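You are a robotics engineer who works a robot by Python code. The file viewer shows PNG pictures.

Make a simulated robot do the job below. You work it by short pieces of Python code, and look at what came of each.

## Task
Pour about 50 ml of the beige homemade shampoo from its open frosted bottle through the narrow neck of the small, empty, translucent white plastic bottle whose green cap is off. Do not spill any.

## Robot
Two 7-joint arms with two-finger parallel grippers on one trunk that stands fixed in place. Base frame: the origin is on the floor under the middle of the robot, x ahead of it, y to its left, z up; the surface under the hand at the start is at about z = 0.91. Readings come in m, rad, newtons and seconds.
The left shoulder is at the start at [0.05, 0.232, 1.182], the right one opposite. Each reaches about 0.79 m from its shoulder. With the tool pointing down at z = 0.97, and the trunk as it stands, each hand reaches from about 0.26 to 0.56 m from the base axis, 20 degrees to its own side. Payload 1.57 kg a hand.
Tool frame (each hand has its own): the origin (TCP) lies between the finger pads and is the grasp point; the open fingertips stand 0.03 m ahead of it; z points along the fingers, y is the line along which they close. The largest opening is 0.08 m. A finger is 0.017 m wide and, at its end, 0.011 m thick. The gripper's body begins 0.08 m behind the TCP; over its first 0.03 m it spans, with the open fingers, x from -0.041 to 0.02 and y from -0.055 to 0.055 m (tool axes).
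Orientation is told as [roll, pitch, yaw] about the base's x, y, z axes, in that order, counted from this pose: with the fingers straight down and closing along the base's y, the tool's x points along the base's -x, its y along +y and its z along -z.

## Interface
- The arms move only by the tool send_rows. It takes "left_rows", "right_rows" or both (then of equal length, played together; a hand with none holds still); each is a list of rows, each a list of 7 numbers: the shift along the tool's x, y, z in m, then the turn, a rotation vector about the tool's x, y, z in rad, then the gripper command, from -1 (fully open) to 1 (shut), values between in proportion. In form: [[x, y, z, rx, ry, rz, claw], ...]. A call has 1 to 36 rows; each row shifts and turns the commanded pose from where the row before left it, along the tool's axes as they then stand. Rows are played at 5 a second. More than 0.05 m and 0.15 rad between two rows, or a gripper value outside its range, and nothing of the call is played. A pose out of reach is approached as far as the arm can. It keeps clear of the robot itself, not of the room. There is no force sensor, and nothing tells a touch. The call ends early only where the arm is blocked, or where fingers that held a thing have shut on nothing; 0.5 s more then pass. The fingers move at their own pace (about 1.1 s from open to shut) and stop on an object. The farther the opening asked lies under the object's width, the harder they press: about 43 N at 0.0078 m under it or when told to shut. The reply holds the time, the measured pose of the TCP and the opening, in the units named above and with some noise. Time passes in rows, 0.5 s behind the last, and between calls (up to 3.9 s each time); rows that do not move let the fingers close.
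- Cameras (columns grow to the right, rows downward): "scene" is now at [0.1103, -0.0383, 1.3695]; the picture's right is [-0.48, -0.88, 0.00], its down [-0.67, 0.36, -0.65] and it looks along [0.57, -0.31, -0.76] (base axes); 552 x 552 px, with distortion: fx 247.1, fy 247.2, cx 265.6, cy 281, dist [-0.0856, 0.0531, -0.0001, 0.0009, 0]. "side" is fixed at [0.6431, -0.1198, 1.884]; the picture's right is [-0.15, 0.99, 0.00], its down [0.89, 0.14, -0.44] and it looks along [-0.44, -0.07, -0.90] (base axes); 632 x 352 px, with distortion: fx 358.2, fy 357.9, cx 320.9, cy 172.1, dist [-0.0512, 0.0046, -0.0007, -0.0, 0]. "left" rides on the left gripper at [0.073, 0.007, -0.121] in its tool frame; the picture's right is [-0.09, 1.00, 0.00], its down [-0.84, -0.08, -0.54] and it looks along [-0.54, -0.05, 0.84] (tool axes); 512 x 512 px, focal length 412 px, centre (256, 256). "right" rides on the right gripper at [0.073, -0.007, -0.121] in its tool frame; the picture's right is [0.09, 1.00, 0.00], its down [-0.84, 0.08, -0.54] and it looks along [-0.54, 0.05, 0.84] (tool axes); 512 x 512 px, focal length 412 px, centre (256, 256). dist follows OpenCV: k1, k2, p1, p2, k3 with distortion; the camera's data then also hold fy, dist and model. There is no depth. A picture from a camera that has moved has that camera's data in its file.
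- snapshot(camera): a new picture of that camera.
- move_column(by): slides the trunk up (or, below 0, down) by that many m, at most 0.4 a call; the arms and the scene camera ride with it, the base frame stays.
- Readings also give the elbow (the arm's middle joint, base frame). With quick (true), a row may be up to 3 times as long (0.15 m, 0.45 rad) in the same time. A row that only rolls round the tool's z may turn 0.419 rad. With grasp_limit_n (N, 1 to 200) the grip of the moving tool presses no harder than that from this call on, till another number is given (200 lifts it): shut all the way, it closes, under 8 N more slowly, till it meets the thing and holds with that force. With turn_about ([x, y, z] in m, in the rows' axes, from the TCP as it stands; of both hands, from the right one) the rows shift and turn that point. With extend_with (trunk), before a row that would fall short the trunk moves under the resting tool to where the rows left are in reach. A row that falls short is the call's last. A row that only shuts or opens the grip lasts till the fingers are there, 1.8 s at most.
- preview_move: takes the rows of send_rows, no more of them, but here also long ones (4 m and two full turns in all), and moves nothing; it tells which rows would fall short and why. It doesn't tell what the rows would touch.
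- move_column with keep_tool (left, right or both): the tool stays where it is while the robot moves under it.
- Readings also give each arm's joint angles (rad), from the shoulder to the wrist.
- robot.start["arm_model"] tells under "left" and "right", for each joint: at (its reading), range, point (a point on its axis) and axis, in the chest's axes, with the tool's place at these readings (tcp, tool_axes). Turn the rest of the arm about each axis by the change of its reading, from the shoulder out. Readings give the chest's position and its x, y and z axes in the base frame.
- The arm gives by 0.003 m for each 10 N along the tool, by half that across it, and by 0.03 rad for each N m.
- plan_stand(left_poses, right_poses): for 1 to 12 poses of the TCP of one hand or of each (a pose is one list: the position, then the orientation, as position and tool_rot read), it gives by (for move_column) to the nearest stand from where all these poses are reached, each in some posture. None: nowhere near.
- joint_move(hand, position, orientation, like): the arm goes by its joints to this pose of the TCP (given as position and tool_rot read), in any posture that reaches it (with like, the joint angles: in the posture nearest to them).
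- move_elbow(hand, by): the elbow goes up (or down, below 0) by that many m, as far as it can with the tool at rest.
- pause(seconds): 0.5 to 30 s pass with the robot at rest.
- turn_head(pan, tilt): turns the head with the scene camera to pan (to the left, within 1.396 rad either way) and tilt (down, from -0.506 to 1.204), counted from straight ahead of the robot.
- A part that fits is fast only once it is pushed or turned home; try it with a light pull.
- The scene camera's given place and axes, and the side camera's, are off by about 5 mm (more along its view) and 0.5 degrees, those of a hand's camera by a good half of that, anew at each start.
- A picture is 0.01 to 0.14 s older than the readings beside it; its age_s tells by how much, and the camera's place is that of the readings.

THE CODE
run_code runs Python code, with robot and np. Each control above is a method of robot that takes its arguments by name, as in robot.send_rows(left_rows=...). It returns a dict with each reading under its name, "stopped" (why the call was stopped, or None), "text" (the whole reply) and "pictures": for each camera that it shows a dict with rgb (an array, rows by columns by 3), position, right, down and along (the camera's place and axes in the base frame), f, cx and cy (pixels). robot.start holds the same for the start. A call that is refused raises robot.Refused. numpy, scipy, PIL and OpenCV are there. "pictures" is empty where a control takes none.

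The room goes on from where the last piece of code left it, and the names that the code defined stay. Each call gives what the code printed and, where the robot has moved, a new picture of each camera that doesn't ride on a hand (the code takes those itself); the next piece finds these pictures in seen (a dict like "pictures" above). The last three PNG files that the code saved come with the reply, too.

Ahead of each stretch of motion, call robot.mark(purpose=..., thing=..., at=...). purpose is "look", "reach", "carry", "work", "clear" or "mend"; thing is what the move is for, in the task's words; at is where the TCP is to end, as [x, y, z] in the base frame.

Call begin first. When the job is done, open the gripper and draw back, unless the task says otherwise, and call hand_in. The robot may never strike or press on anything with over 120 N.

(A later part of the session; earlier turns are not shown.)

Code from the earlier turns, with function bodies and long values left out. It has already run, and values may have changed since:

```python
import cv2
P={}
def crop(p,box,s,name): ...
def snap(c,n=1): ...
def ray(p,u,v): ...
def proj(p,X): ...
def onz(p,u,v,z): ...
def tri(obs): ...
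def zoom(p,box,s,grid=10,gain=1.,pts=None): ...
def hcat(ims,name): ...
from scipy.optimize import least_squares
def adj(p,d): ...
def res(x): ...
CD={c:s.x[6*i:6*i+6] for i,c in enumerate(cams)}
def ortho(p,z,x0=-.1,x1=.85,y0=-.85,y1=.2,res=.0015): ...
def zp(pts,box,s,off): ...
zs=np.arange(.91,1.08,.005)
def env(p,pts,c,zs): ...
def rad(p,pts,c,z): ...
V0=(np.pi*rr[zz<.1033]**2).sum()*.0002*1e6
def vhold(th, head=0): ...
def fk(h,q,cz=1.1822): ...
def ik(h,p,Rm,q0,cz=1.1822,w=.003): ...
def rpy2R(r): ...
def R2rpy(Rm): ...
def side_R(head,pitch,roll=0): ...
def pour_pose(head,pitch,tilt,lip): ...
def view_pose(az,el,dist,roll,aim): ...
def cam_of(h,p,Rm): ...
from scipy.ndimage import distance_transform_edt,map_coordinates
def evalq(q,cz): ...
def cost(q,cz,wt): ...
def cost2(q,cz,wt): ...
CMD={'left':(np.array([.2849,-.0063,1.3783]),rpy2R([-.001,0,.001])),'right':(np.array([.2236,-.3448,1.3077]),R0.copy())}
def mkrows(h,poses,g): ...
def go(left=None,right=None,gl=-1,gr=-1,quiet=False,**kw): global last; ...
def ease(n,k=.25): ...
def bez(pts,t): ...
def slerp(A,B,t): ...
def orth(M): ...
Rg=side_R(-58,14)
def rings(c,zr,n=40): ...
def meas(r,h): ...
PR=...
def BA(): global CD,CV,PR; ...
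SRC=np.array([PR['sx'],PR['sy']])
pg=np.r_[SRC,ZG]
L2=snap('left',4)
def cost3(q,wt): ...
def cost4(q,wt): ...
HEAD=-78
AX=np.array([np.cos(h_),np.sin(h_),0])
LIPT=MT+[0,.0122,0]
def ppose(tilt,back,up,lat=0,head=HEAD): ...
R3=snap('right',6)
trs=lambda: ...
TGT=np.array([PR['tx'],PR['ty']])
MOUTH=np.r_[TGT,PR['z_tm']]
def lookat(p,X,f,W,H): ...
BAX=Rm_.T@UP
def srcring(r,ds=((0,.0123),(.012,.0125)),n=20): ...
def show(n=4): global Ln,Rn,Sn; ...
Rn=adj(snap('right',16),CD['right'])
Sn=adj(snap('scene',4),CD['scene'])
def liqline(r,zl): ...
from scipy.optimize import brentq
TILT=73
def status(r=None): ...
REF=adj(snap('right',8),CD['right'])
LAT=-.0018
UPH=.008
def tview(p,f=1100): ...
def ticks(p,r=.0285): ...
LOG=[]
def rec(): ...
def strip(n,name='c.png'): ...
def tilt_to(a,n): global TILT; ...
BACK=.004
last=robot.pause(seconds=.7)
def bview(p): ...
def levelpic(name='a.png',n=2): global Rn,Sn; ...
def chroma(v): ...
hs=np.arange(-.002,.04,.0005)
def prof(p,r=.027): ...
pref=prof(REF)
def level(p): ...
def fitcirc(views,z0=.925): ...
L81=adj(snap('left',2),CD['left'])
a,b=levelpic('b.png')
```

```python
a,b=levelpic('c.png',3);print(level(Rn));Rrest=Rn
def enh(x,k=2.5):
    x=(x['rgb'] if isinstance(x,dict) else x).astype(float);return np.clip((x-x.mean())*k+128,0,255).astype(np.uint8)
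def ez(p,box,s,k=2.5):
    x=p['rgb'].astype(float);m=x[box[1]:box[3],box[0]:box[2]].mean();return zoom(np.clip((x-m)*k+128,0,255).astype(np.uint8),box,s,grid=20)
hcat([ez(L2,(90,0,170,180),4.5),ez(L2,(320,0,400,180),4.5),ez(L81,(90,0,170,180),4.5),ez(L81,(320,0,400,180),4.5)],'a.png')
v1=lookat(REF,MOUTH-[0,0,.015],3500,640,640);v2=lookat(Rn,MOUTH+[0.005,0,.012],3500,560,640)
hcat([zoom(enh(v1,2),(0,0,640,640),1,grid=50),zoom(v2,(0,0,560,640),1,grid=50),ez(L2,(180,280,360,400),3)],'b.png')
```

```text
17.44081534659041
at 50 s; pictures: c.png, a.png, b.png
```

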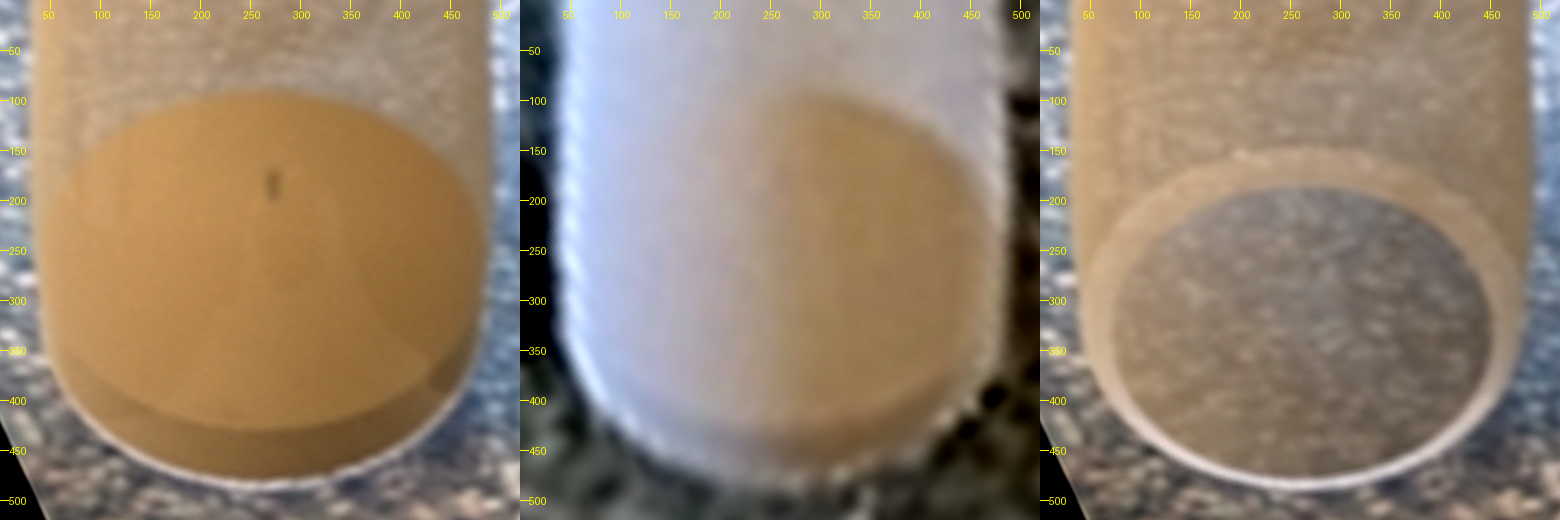

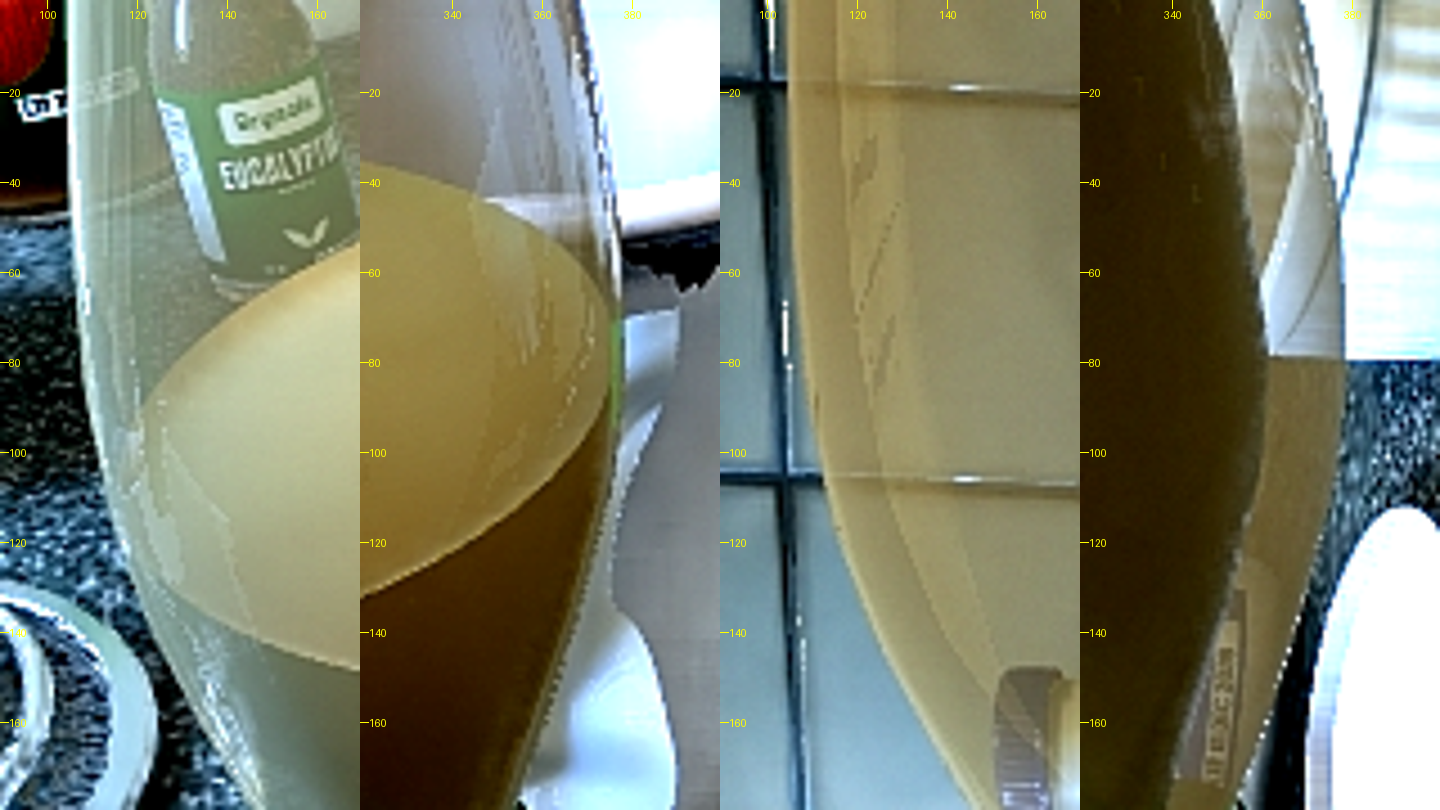

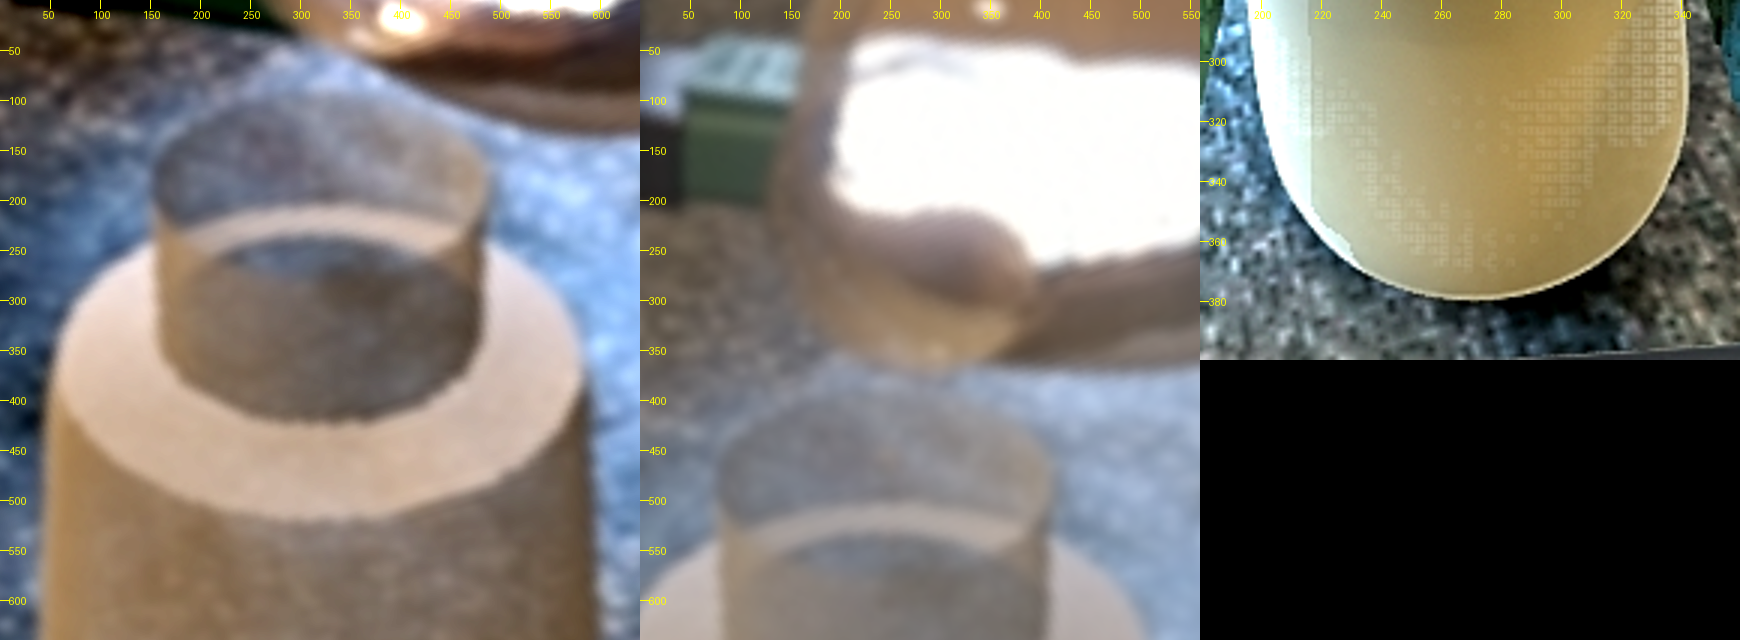

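```python
x,e=fitcirc([(a,[(45,262),(480,262),(262,90),(262,431)])]);print('surface',x,e)
print('scene',fitcirc([(b,[(270,92),(262,432),(478,262)])]))
pm3,Rm3=meas(last,'left');lip=pm3+Rm3@LIPT;print('lip',lip,'cam',L81['position'])
for u,v in [(244,20),(241,100),(238,180),(236,250)]:
    o,d=ray(L81,u,v);t=((pm3-o)@AX-.02)/(d@AX);print(o+t*d-lip)
for h in (.001,.002,.003,.004):print(h,V0-vhold(np.radians(81.25),h))
vr=bview(REF);print(np.round(env(vr,[(38,20),(34,100),(34,200),(38,280),(492,20),(495,100),(493,200),(488,280)],TGT,zs[:12])*1000,1).min(1))
Lr=adj(snap('left',2),CD['left']);zoom(Lr,(90,0,400,400),2,grid=20,gain=1.5).save('a.png')
```

```text
surface [0.9267 0.029 ] [-0.8 -0.2  0.4  0.5]
scene (array([0.9258, 0.0293]), array([ 0.1,  0.1, -0.1]))
lip [ 0.2885 -0.3507  1.0522] cam [ 0.2829 -0.2499  1.0558]
[0.0346 0.0287 0.0028]
[0.0487 0.0317 0.0028]
[0.0678 0.0357 0.003 ]
[0.0909 0.0406 0.0029]
0.001 43.17201996000472
0.002 35.63814582757297
0.003 28.123028879983565
0.004 20.64784935005443
[27.3 27.7 28.8 29.2 28.5 28.8 29.7 30. ]
at 50 s; pictures: a.png
```

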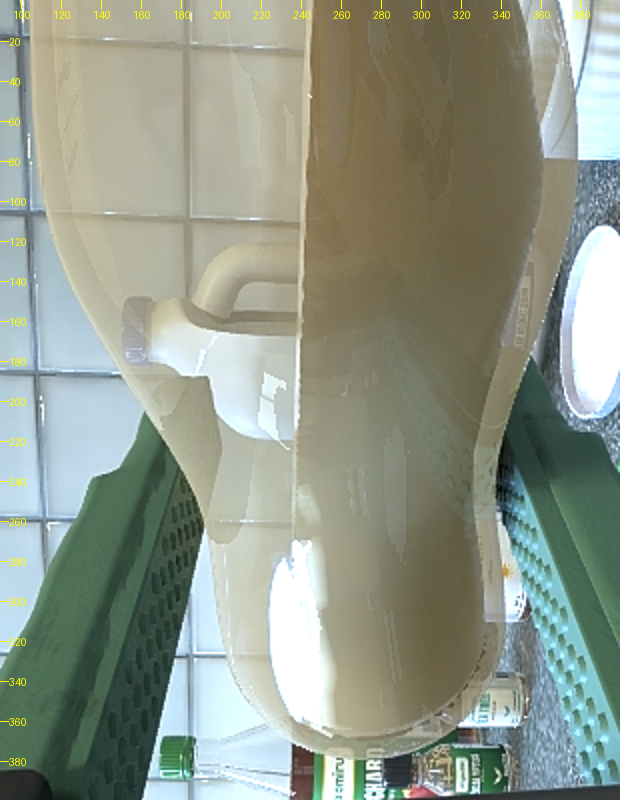

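```python
def side_ch(p):
    d=TGT-p['position'][:2];a0=np.arctan2(d[1],d[0])
    X=np.array([[TGT[0]+.0275*np.cos(a0+s),TGT[1]+.0275*np.sin(a0+s),z] for s in(-np.pi/2,) for z in np.linspace(.919,.926,8)]);uv=proj(p,X)
    return map_coordinates(chroma(p['rgb']),[uv[:,1],uv[:,0]],order=1).mean()
c_dyn,c_rest=side_ch(LOG[-1][2]),side_ch(Rrest);print(c_dyn,c_rest,side_ch(REF))
def level2(p):
    y=prof(p)-pref;i=np.nonzero(y>.045)[0].max();return 1e3*hs[i]+.25
def zlev(p):return (.9092 if side_ch(p)>(c_dyn+c_rest)/2 else .9131)+level2(p)/1e3
print(zlev(LOG[-1][2]),zlev(Rrest))
assert abs(zlev(Rrest)-.9265)<.001 and c_rest-c_dyn>.02
tilt_to(83.8,6);t0=last['time']
for i in range(9):
    z=zlev(rec());print('   level',round(z,4))
    if (z>=.9327 and i>=1) or last['time']-t0>8:break
    last=robot.pause(seconds=.5)
go(left=[ppose(TILT+(69-TILT)*t,BACK-.001*t,UPH+.004*t,LAT) for t in ease(6,.25)],gl=1,quiet=True);TILT=69
print(zlev(rec()))
va,vb=show(1);a,b=levelpic('b.png');strip(min(6,i+2))
```

```text
0.06637144 0.1196788 0.05971801
0.92335 0.92695
t 51.5 tilt 83.54 lip fwd -3.8 lat 0.2 up 8.5
   level 0.9284
t 52.6 tilt 83.56 lip fwd -4.1 lat -0.1 up 8.6
   level 0.93
t 53.8 tilt 83.56 lip fwd -4.0 lat -0.1 up 8.6
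   level 0.931
t 54.9 tilt 83.56 lip fwd -4.0 lat -0.1 up 8.6
   level 0.9314
t 56.0 tilt 83.56 lip fwd -4.0 lat -0.1 up 8.6
   level 0.9324
t 57.2 tilt 83.56 lip fwd -4.0 lat -0.1 up 8.6
   level 0.933
t 59.5 tilt 68.60 lip fwd -3.6 lat -1.4 up 12.7
0.93345
at 60 s; pictures: scene, side, a.png, b.png, c.png
```

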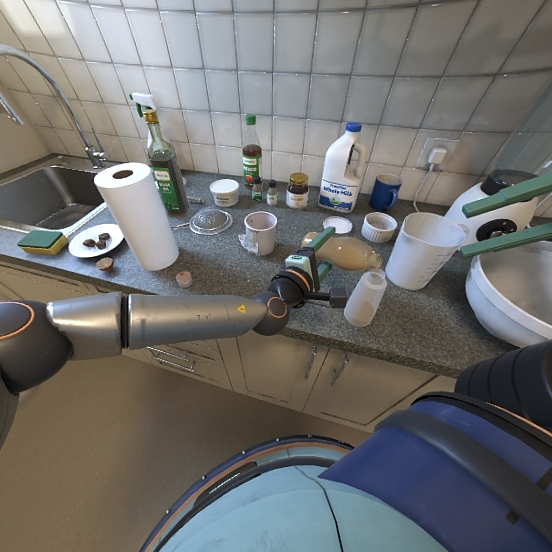

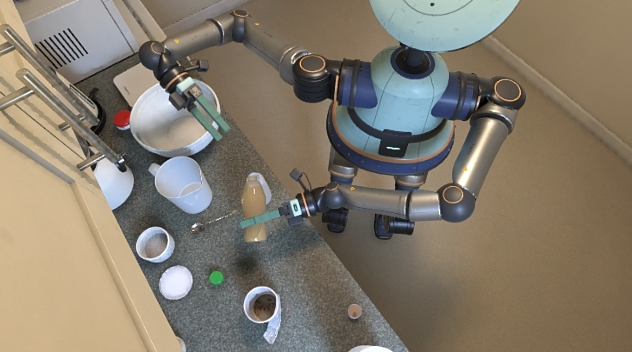

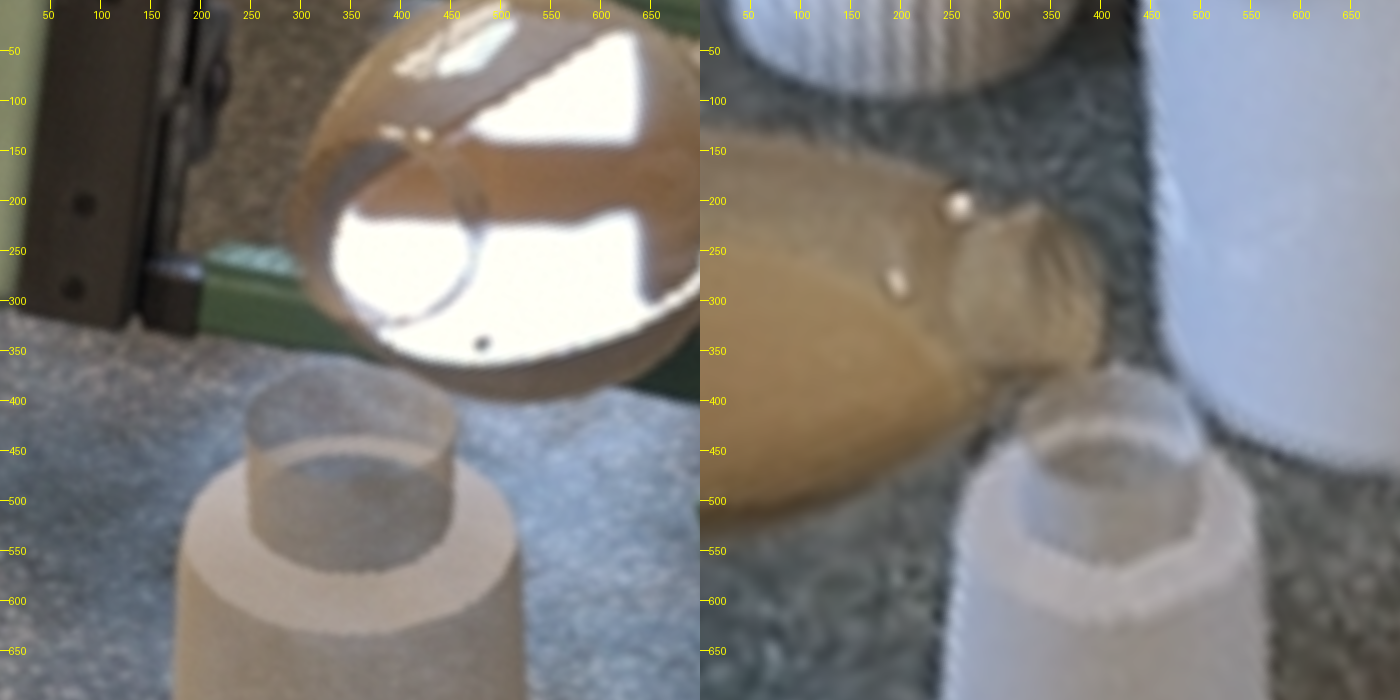

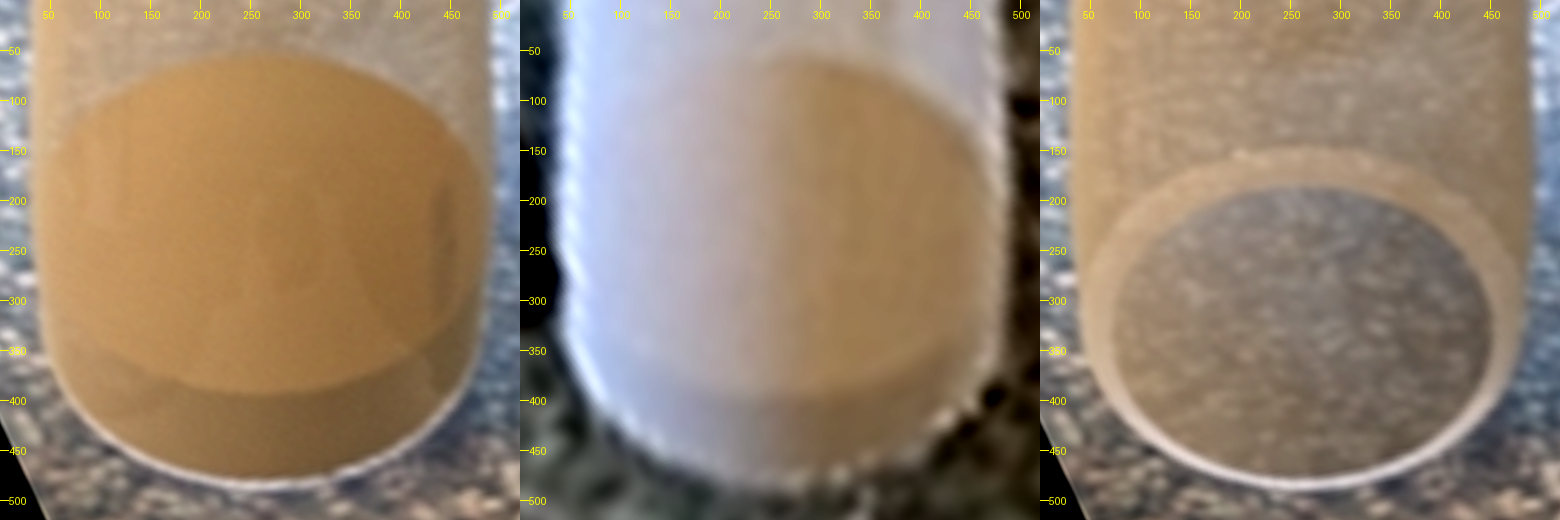

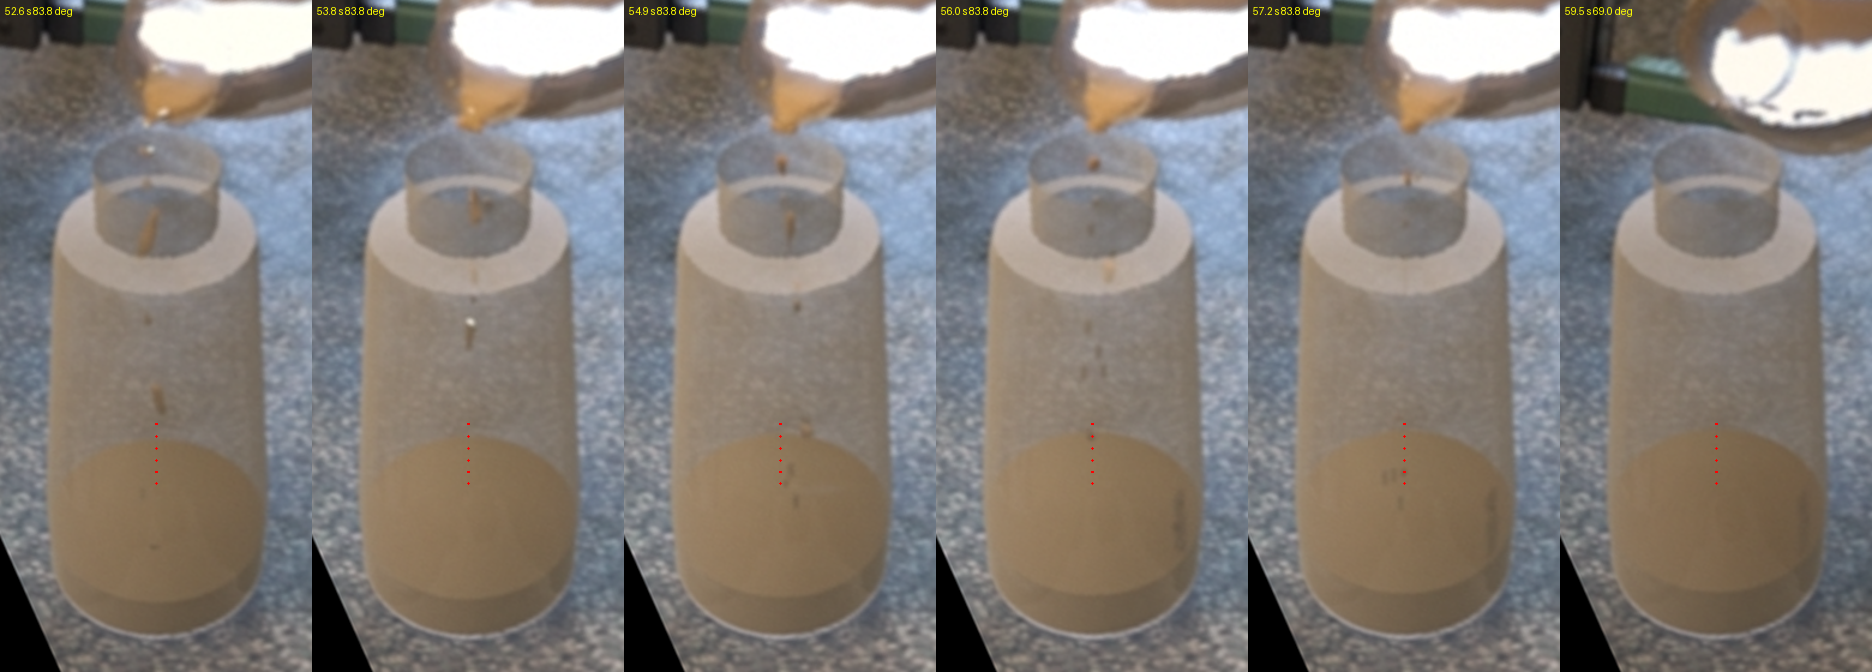

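```python
x,e=fitcirc([(a,[(41,222),(484,222),(262,52),(262,394)])]);print('surface',x,e)
for zb in(.9124,.914):print('target ml',np.pi*x[1]**2*(x[0]-zb)*1e6-1)
L69=adj(snap('left',4),CD['left']);S69=adj(snap('scene',3),CD['scene'])
pm4,Rm4=meas(last,'left');th=np.arccos((Rm4@BAX)[2])
ims=[]
for dv in (40,52,64):
    hd_=brentq(lambda h:vhold(th,h)-(V0-dv),-.05,.02);LL=liqline(last,(pm4+Rm4@LIPT)[2]+.0007+hd_)
    ims.append(zoom(L69,(180,0,340,400),2.6,grid=20,gain=1.5,pts=proj(L69,LL)))
hcat(ims,'a.png')
```

```text
surface [0.9342 0.029 ] [-0.8 -0.1  0.4  0.5]
target ml 56.40442844732359
target ml 52.18321614494401
at 60 s; pictures: a.png
```

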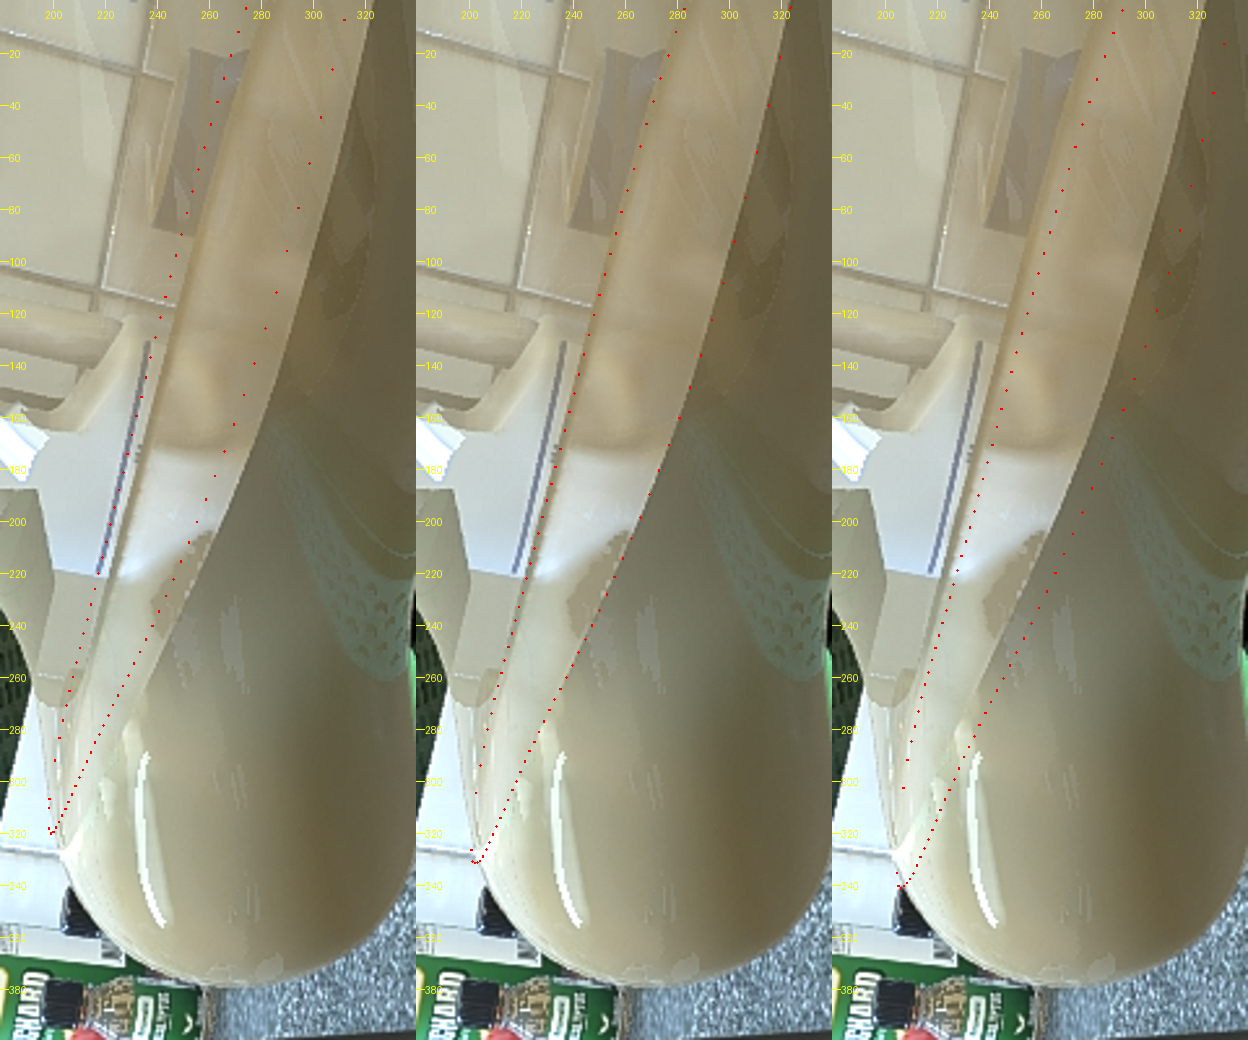

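```python
pc=CMD['left'][0];back=[]
pdown=pg+[0,0,.0003]
for s_ in ease(30,.22):
    t=1-s_;u=np.clip((t-.33)/.67,0,1);u=u*u*(1.8-.8*u);hd=-58+(HEAD+58)*np.clip((t-.1)/.8,0,1)
    back.append((bez([pdown,pg+[-.004,.006,.11],[.45,-.215,1.08],pc],t),ppose(69*u,0,0,head=hd)[1]))
for p,Rm in back[:8]:print(np.round(p+Rm@LIPT-MOUTH,3))
robot.mark(purpose='carry',thing='frosted bottle of shampoo',at=[float(x) for x in pdown])
go(left=back,gl=1)
L5=adj(snap('left',3),CD['left']);S5=adj(snap('scene',2),CD['scene'])
rs=rings(SRC,[(.9105,.0265),(PR['z_sm'],.0123)])
hcat([zoom(L5,(0,0,512,512),1.6,grid=50,pts=proj(L5,rs)),zoom(L2,(0,0,512,512),1.6,grid=50,pts=proj(adj(L2,CD['left']),rs))],'a.png')
zoom(S5,(180,195,280,285),7,pts=proj(S5,rs[::2])).save('b.png')
```

```text
[0.003 0.004 0.013]
[0.006 0.007 0.017]
[0.01  0.012 0.023]
[0.016 0.02  0.032]
[0.025 0.03  0.043]
[0.036 0.041 0.055]
[0.052 0.053 0.069]
[0.069 0.064 0.082]
time: 66.3
left_position: [0.5709, -0.1727, 0.9616]
left_tool_rot: [0.014, 1.328, 2.145]
left_grip_width: 0.0502
left_joint angles: [1.232, 0.106, -1.634, 1.204, 0.002, -0.129, -1.824]
left_elbow: [0.3295, 0.2446, 1.0794]
right_position: [0.2128, -0.4433, 1.1597]
right_tool_rot: [1.03, -0.105, -0.541]
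right_grip_width: 0.0798
right_joint angles: [1.709, 2.271, -1.292, 1.873, -0.541, 1.611, -2.827]
right_elbow: [-0.1263, -0.4738, 1.1574]
left joints allow a turn about the tool's z of: [2.967, -3.316]
trunk travel left (down, up): [-0.346, 0.097]
chest position: [0.0004, 0.001, 1.1754]
chest axes: [[1.0, 0.0, -0.0002], [0.0, 1.0, 0.0001], [0.0002, -0.0001, 1.0]]
head pan, tilt: [-0.499, 0.859]
left err [ 0.0003 -0.0007 -0.0007] [-0.0031  0.002   0.0021]
right err [ 0.0013  0.0001 -0.0003] [ 0.0034 -0.0021 -0.0015]
at 66 s; pictures: scene, side, a.png, b.png
```

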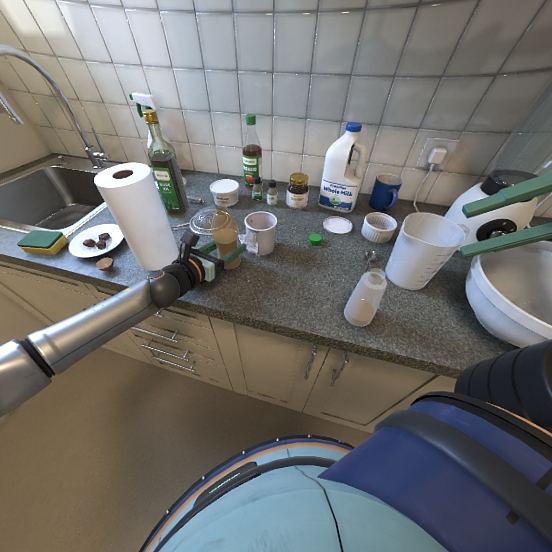

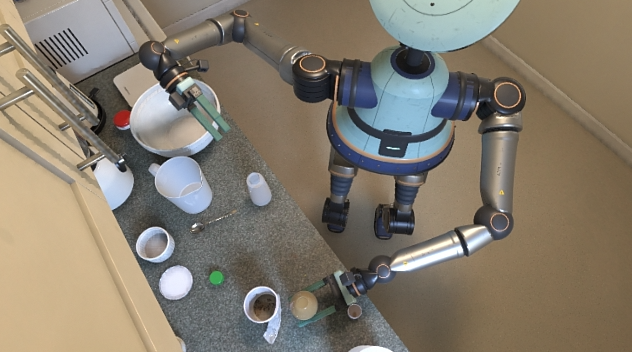

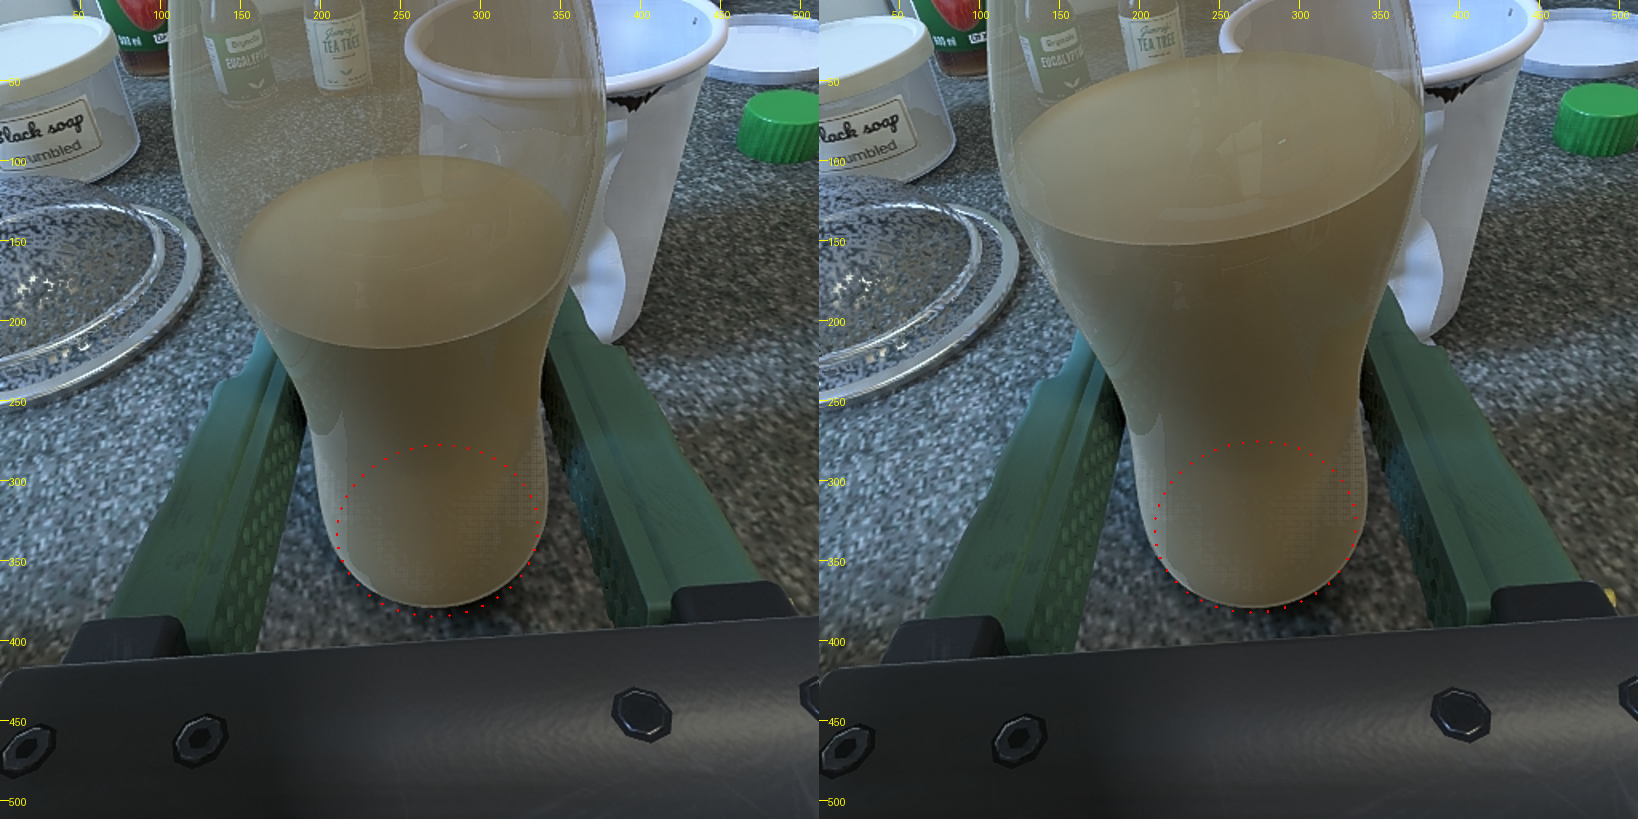

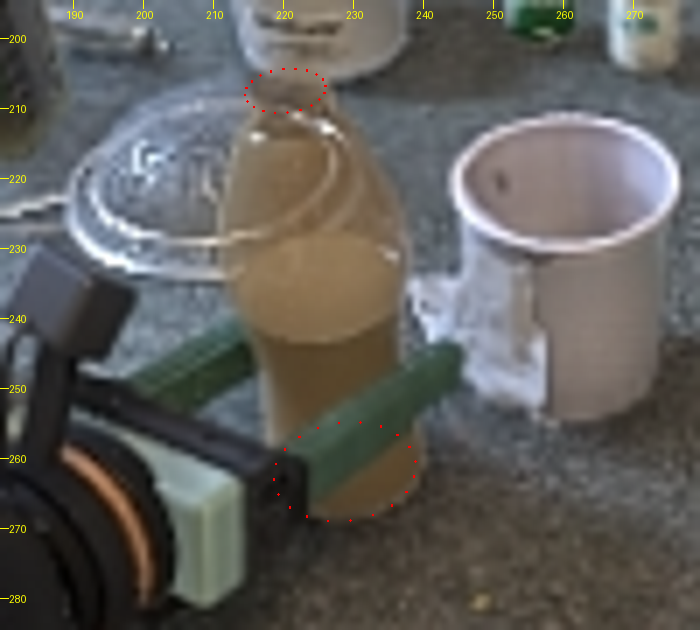

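```python
p1=pg-[0,0,.0004];pend=pg-.15*Rg[:,2]+[0,0,.05]
robot.mark(purpose='clear',thing='frosted bottle of shampoo',at=[float(x) for x in pend])
ps=[(p1,Rg)]*2+[(bez([p1,p1-.11*Rg[:,2],pend],t),Rg) for t in ease(9,.35)]
go(left=ps,gl=[-.4]+[-1]*10)
L6=adj(snap('left',3),CD['left']);S6=adj(snap('scene',3),CD['scene']);R6=adj(snap('right',5),CD['right']);D6=snap('side',3)
def f(x):return np.array([np.linalg.norm(onz(L5,u/1.6-.5,v/1.6-.5,x[0])[:2]-SRC-[.0005,-.0007])-x[1] for u,v in[(237,262),(420,155),(577,240),(390,348)]])*1e3
x=least_squares(f,[.995,.028],x_scale=.001).x;print('source level',x,'loss ml',np.pi*((x[1]+.0308)/2)**2*(PR['z_liq']-x[0])*1e6)
hcat([zoom(P['scene'],(90,150,470,350),2.3,grid=0),zoom(S6,(90,150,470,350),2.3,grid=0)],'a.png')
hcat([zoom(lookat(adj(R3,CD['right']),np.r_[TGT+[.02,-.02],.97],900,520,560),(0,0,520,560),1,grid=0),zoom(lookat(R6,np.r_[TGT+[.02,-.02],.97],900,520,560),(0,0,520,560),1,grid=0),zoom(L6,(0,0,512,512),1,grid=0)],'b.png')
hcat([zoom(P['side'],(130,140,400,352),3,grid=0),zoom(D6,(130,140,400,352),3,grid=0)],'c.png')
```

```text
time: 69.5
left_position: [0.4916, -0.0496, 1.0484]
left_tool_rot: [0.014, 1.329, 2.149]
left_grip_width: 0.0799
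left_joint angles: [1.44, 0.639, -1.691, 1.943, 0.168, -0.321, -1.845]
left_elbow: [0.2964, 0.3921, 1.1424]
right_position: [0.2126, -0.4432, 1.1597]
right_tool_rot: [1.03, -0.107, -0.541]
right_grip_width: 0.0798
right_joint angles: [1.71, 2.272, -1.297, 1.874, -0.543, 1.607, -2.831]
right_elbow: [-0.1231, -0.4674, 1.1601]
left joints allow a turn about the tool's z of: [2.793, -4.887]
trunk travel left (down, up): [-0.346, 0.097]
chest position: [0.0001, -0.0002, 1.1776]
chest axes: [[1.0, 0.0, 0.0001], [0.0, 1.0, 0.0], [-0.0001, 0.0, 1.0]]
head pan, tilt: [-0.499, 0.859]
left err [-0.0018 -0.001   0.0001] [-0.004   0.0015  0.0061]
right err [ 0.0011  0.0002 -0.0003] [ 0.0024 -0.0038 -0.0015]
source level [0.9969 0.0289] loss ml 47.868798619486114
at 70 s; pictures: scene, side, a.png, b.png, c.png
```

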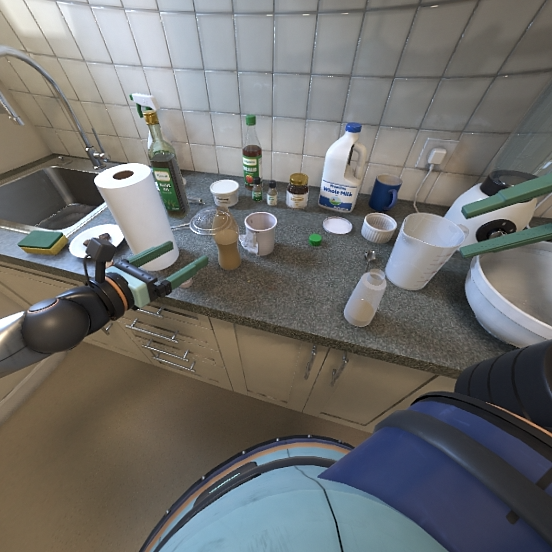

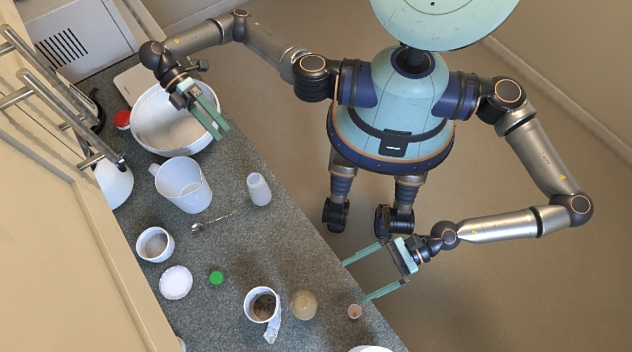

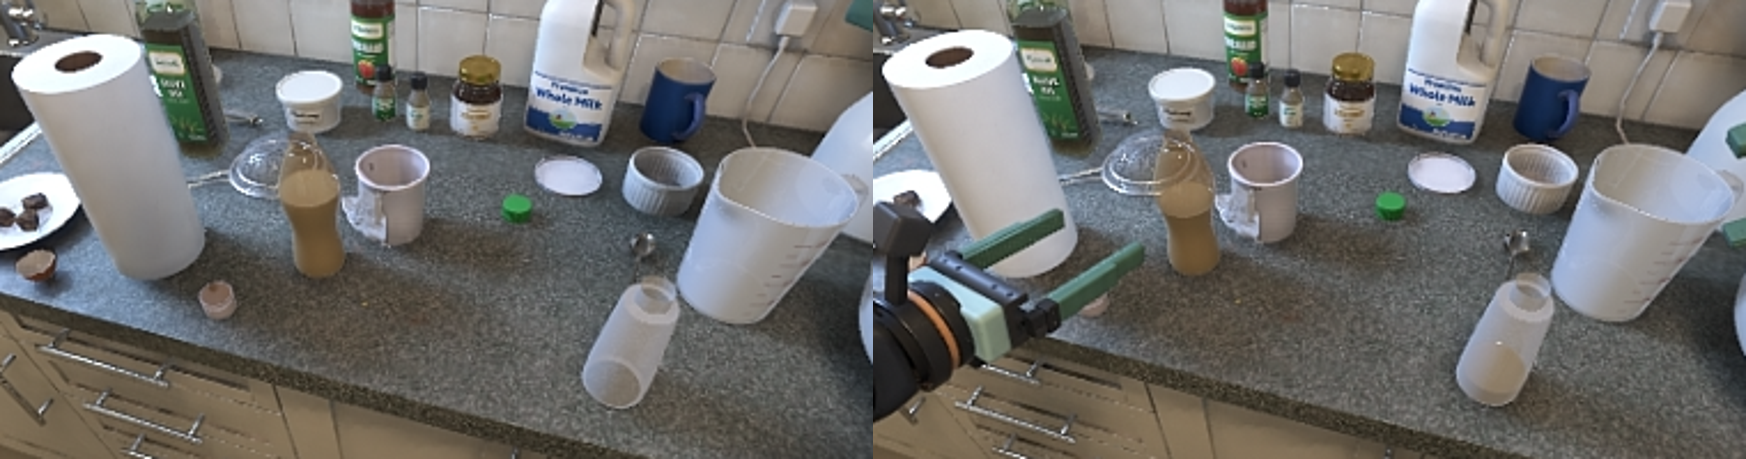

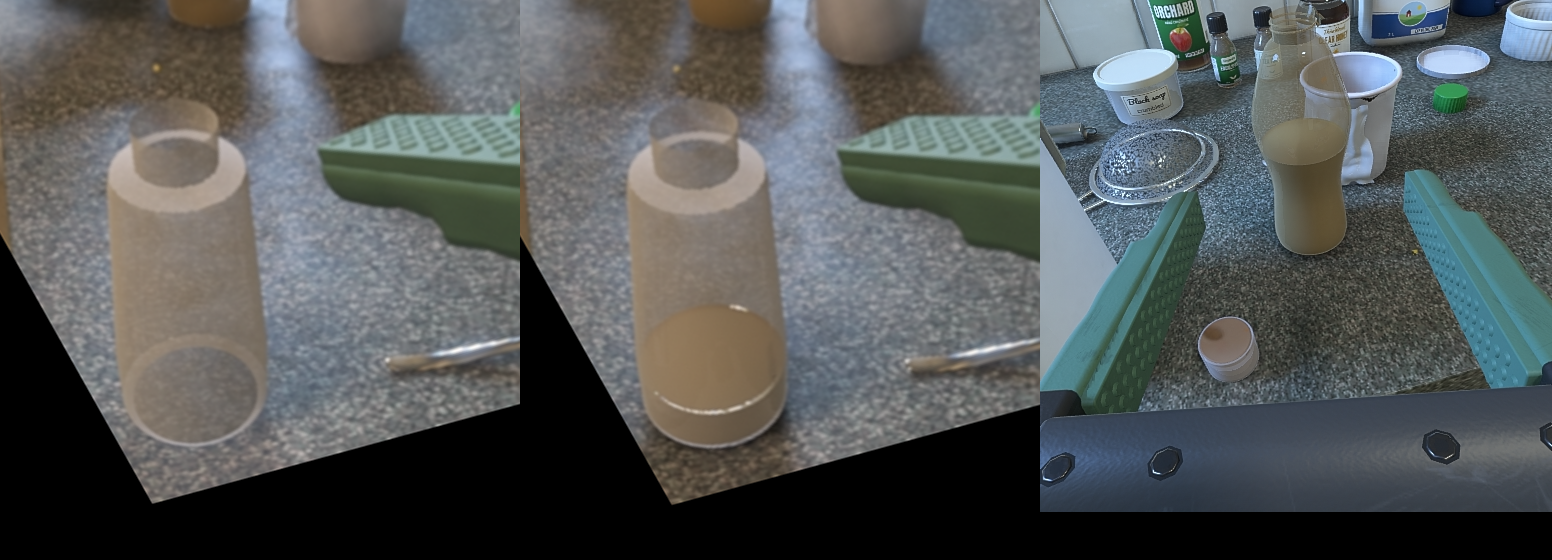

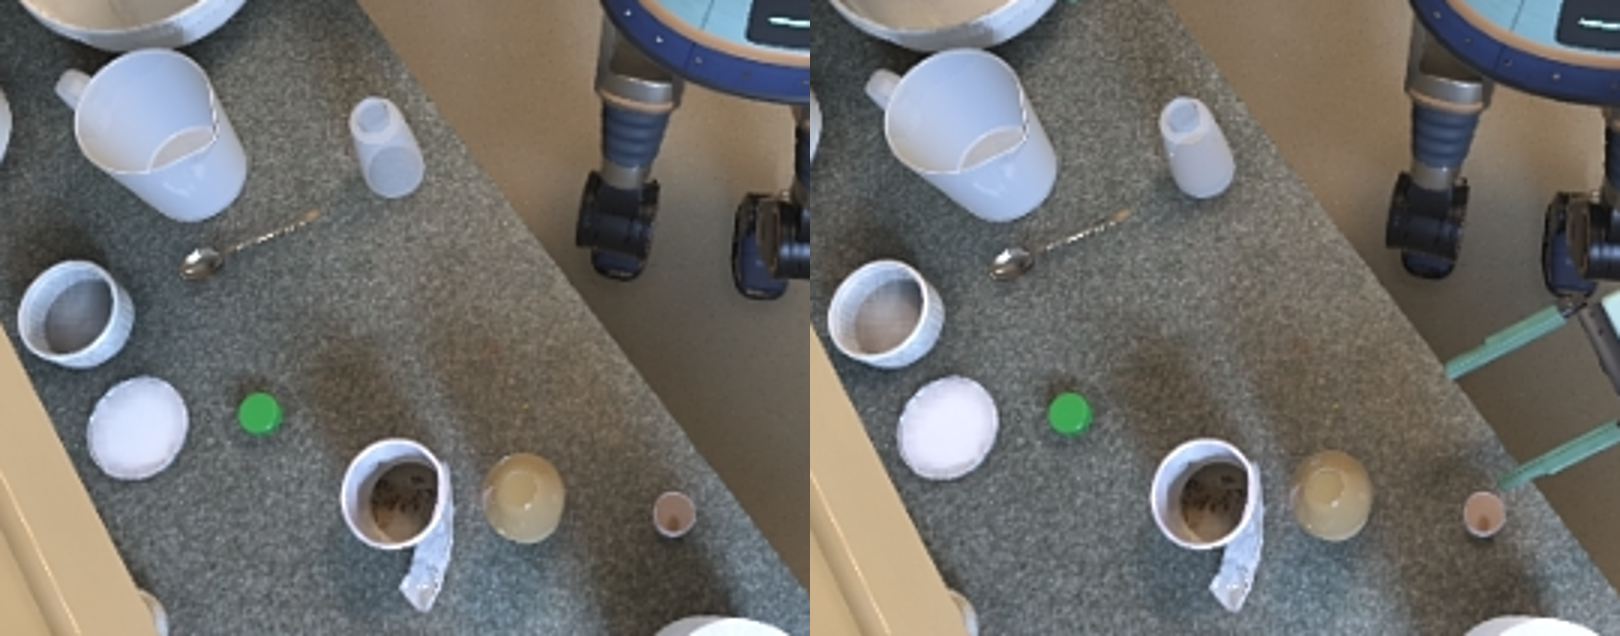

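Request:
hand_in()

```text
Handed in.
```

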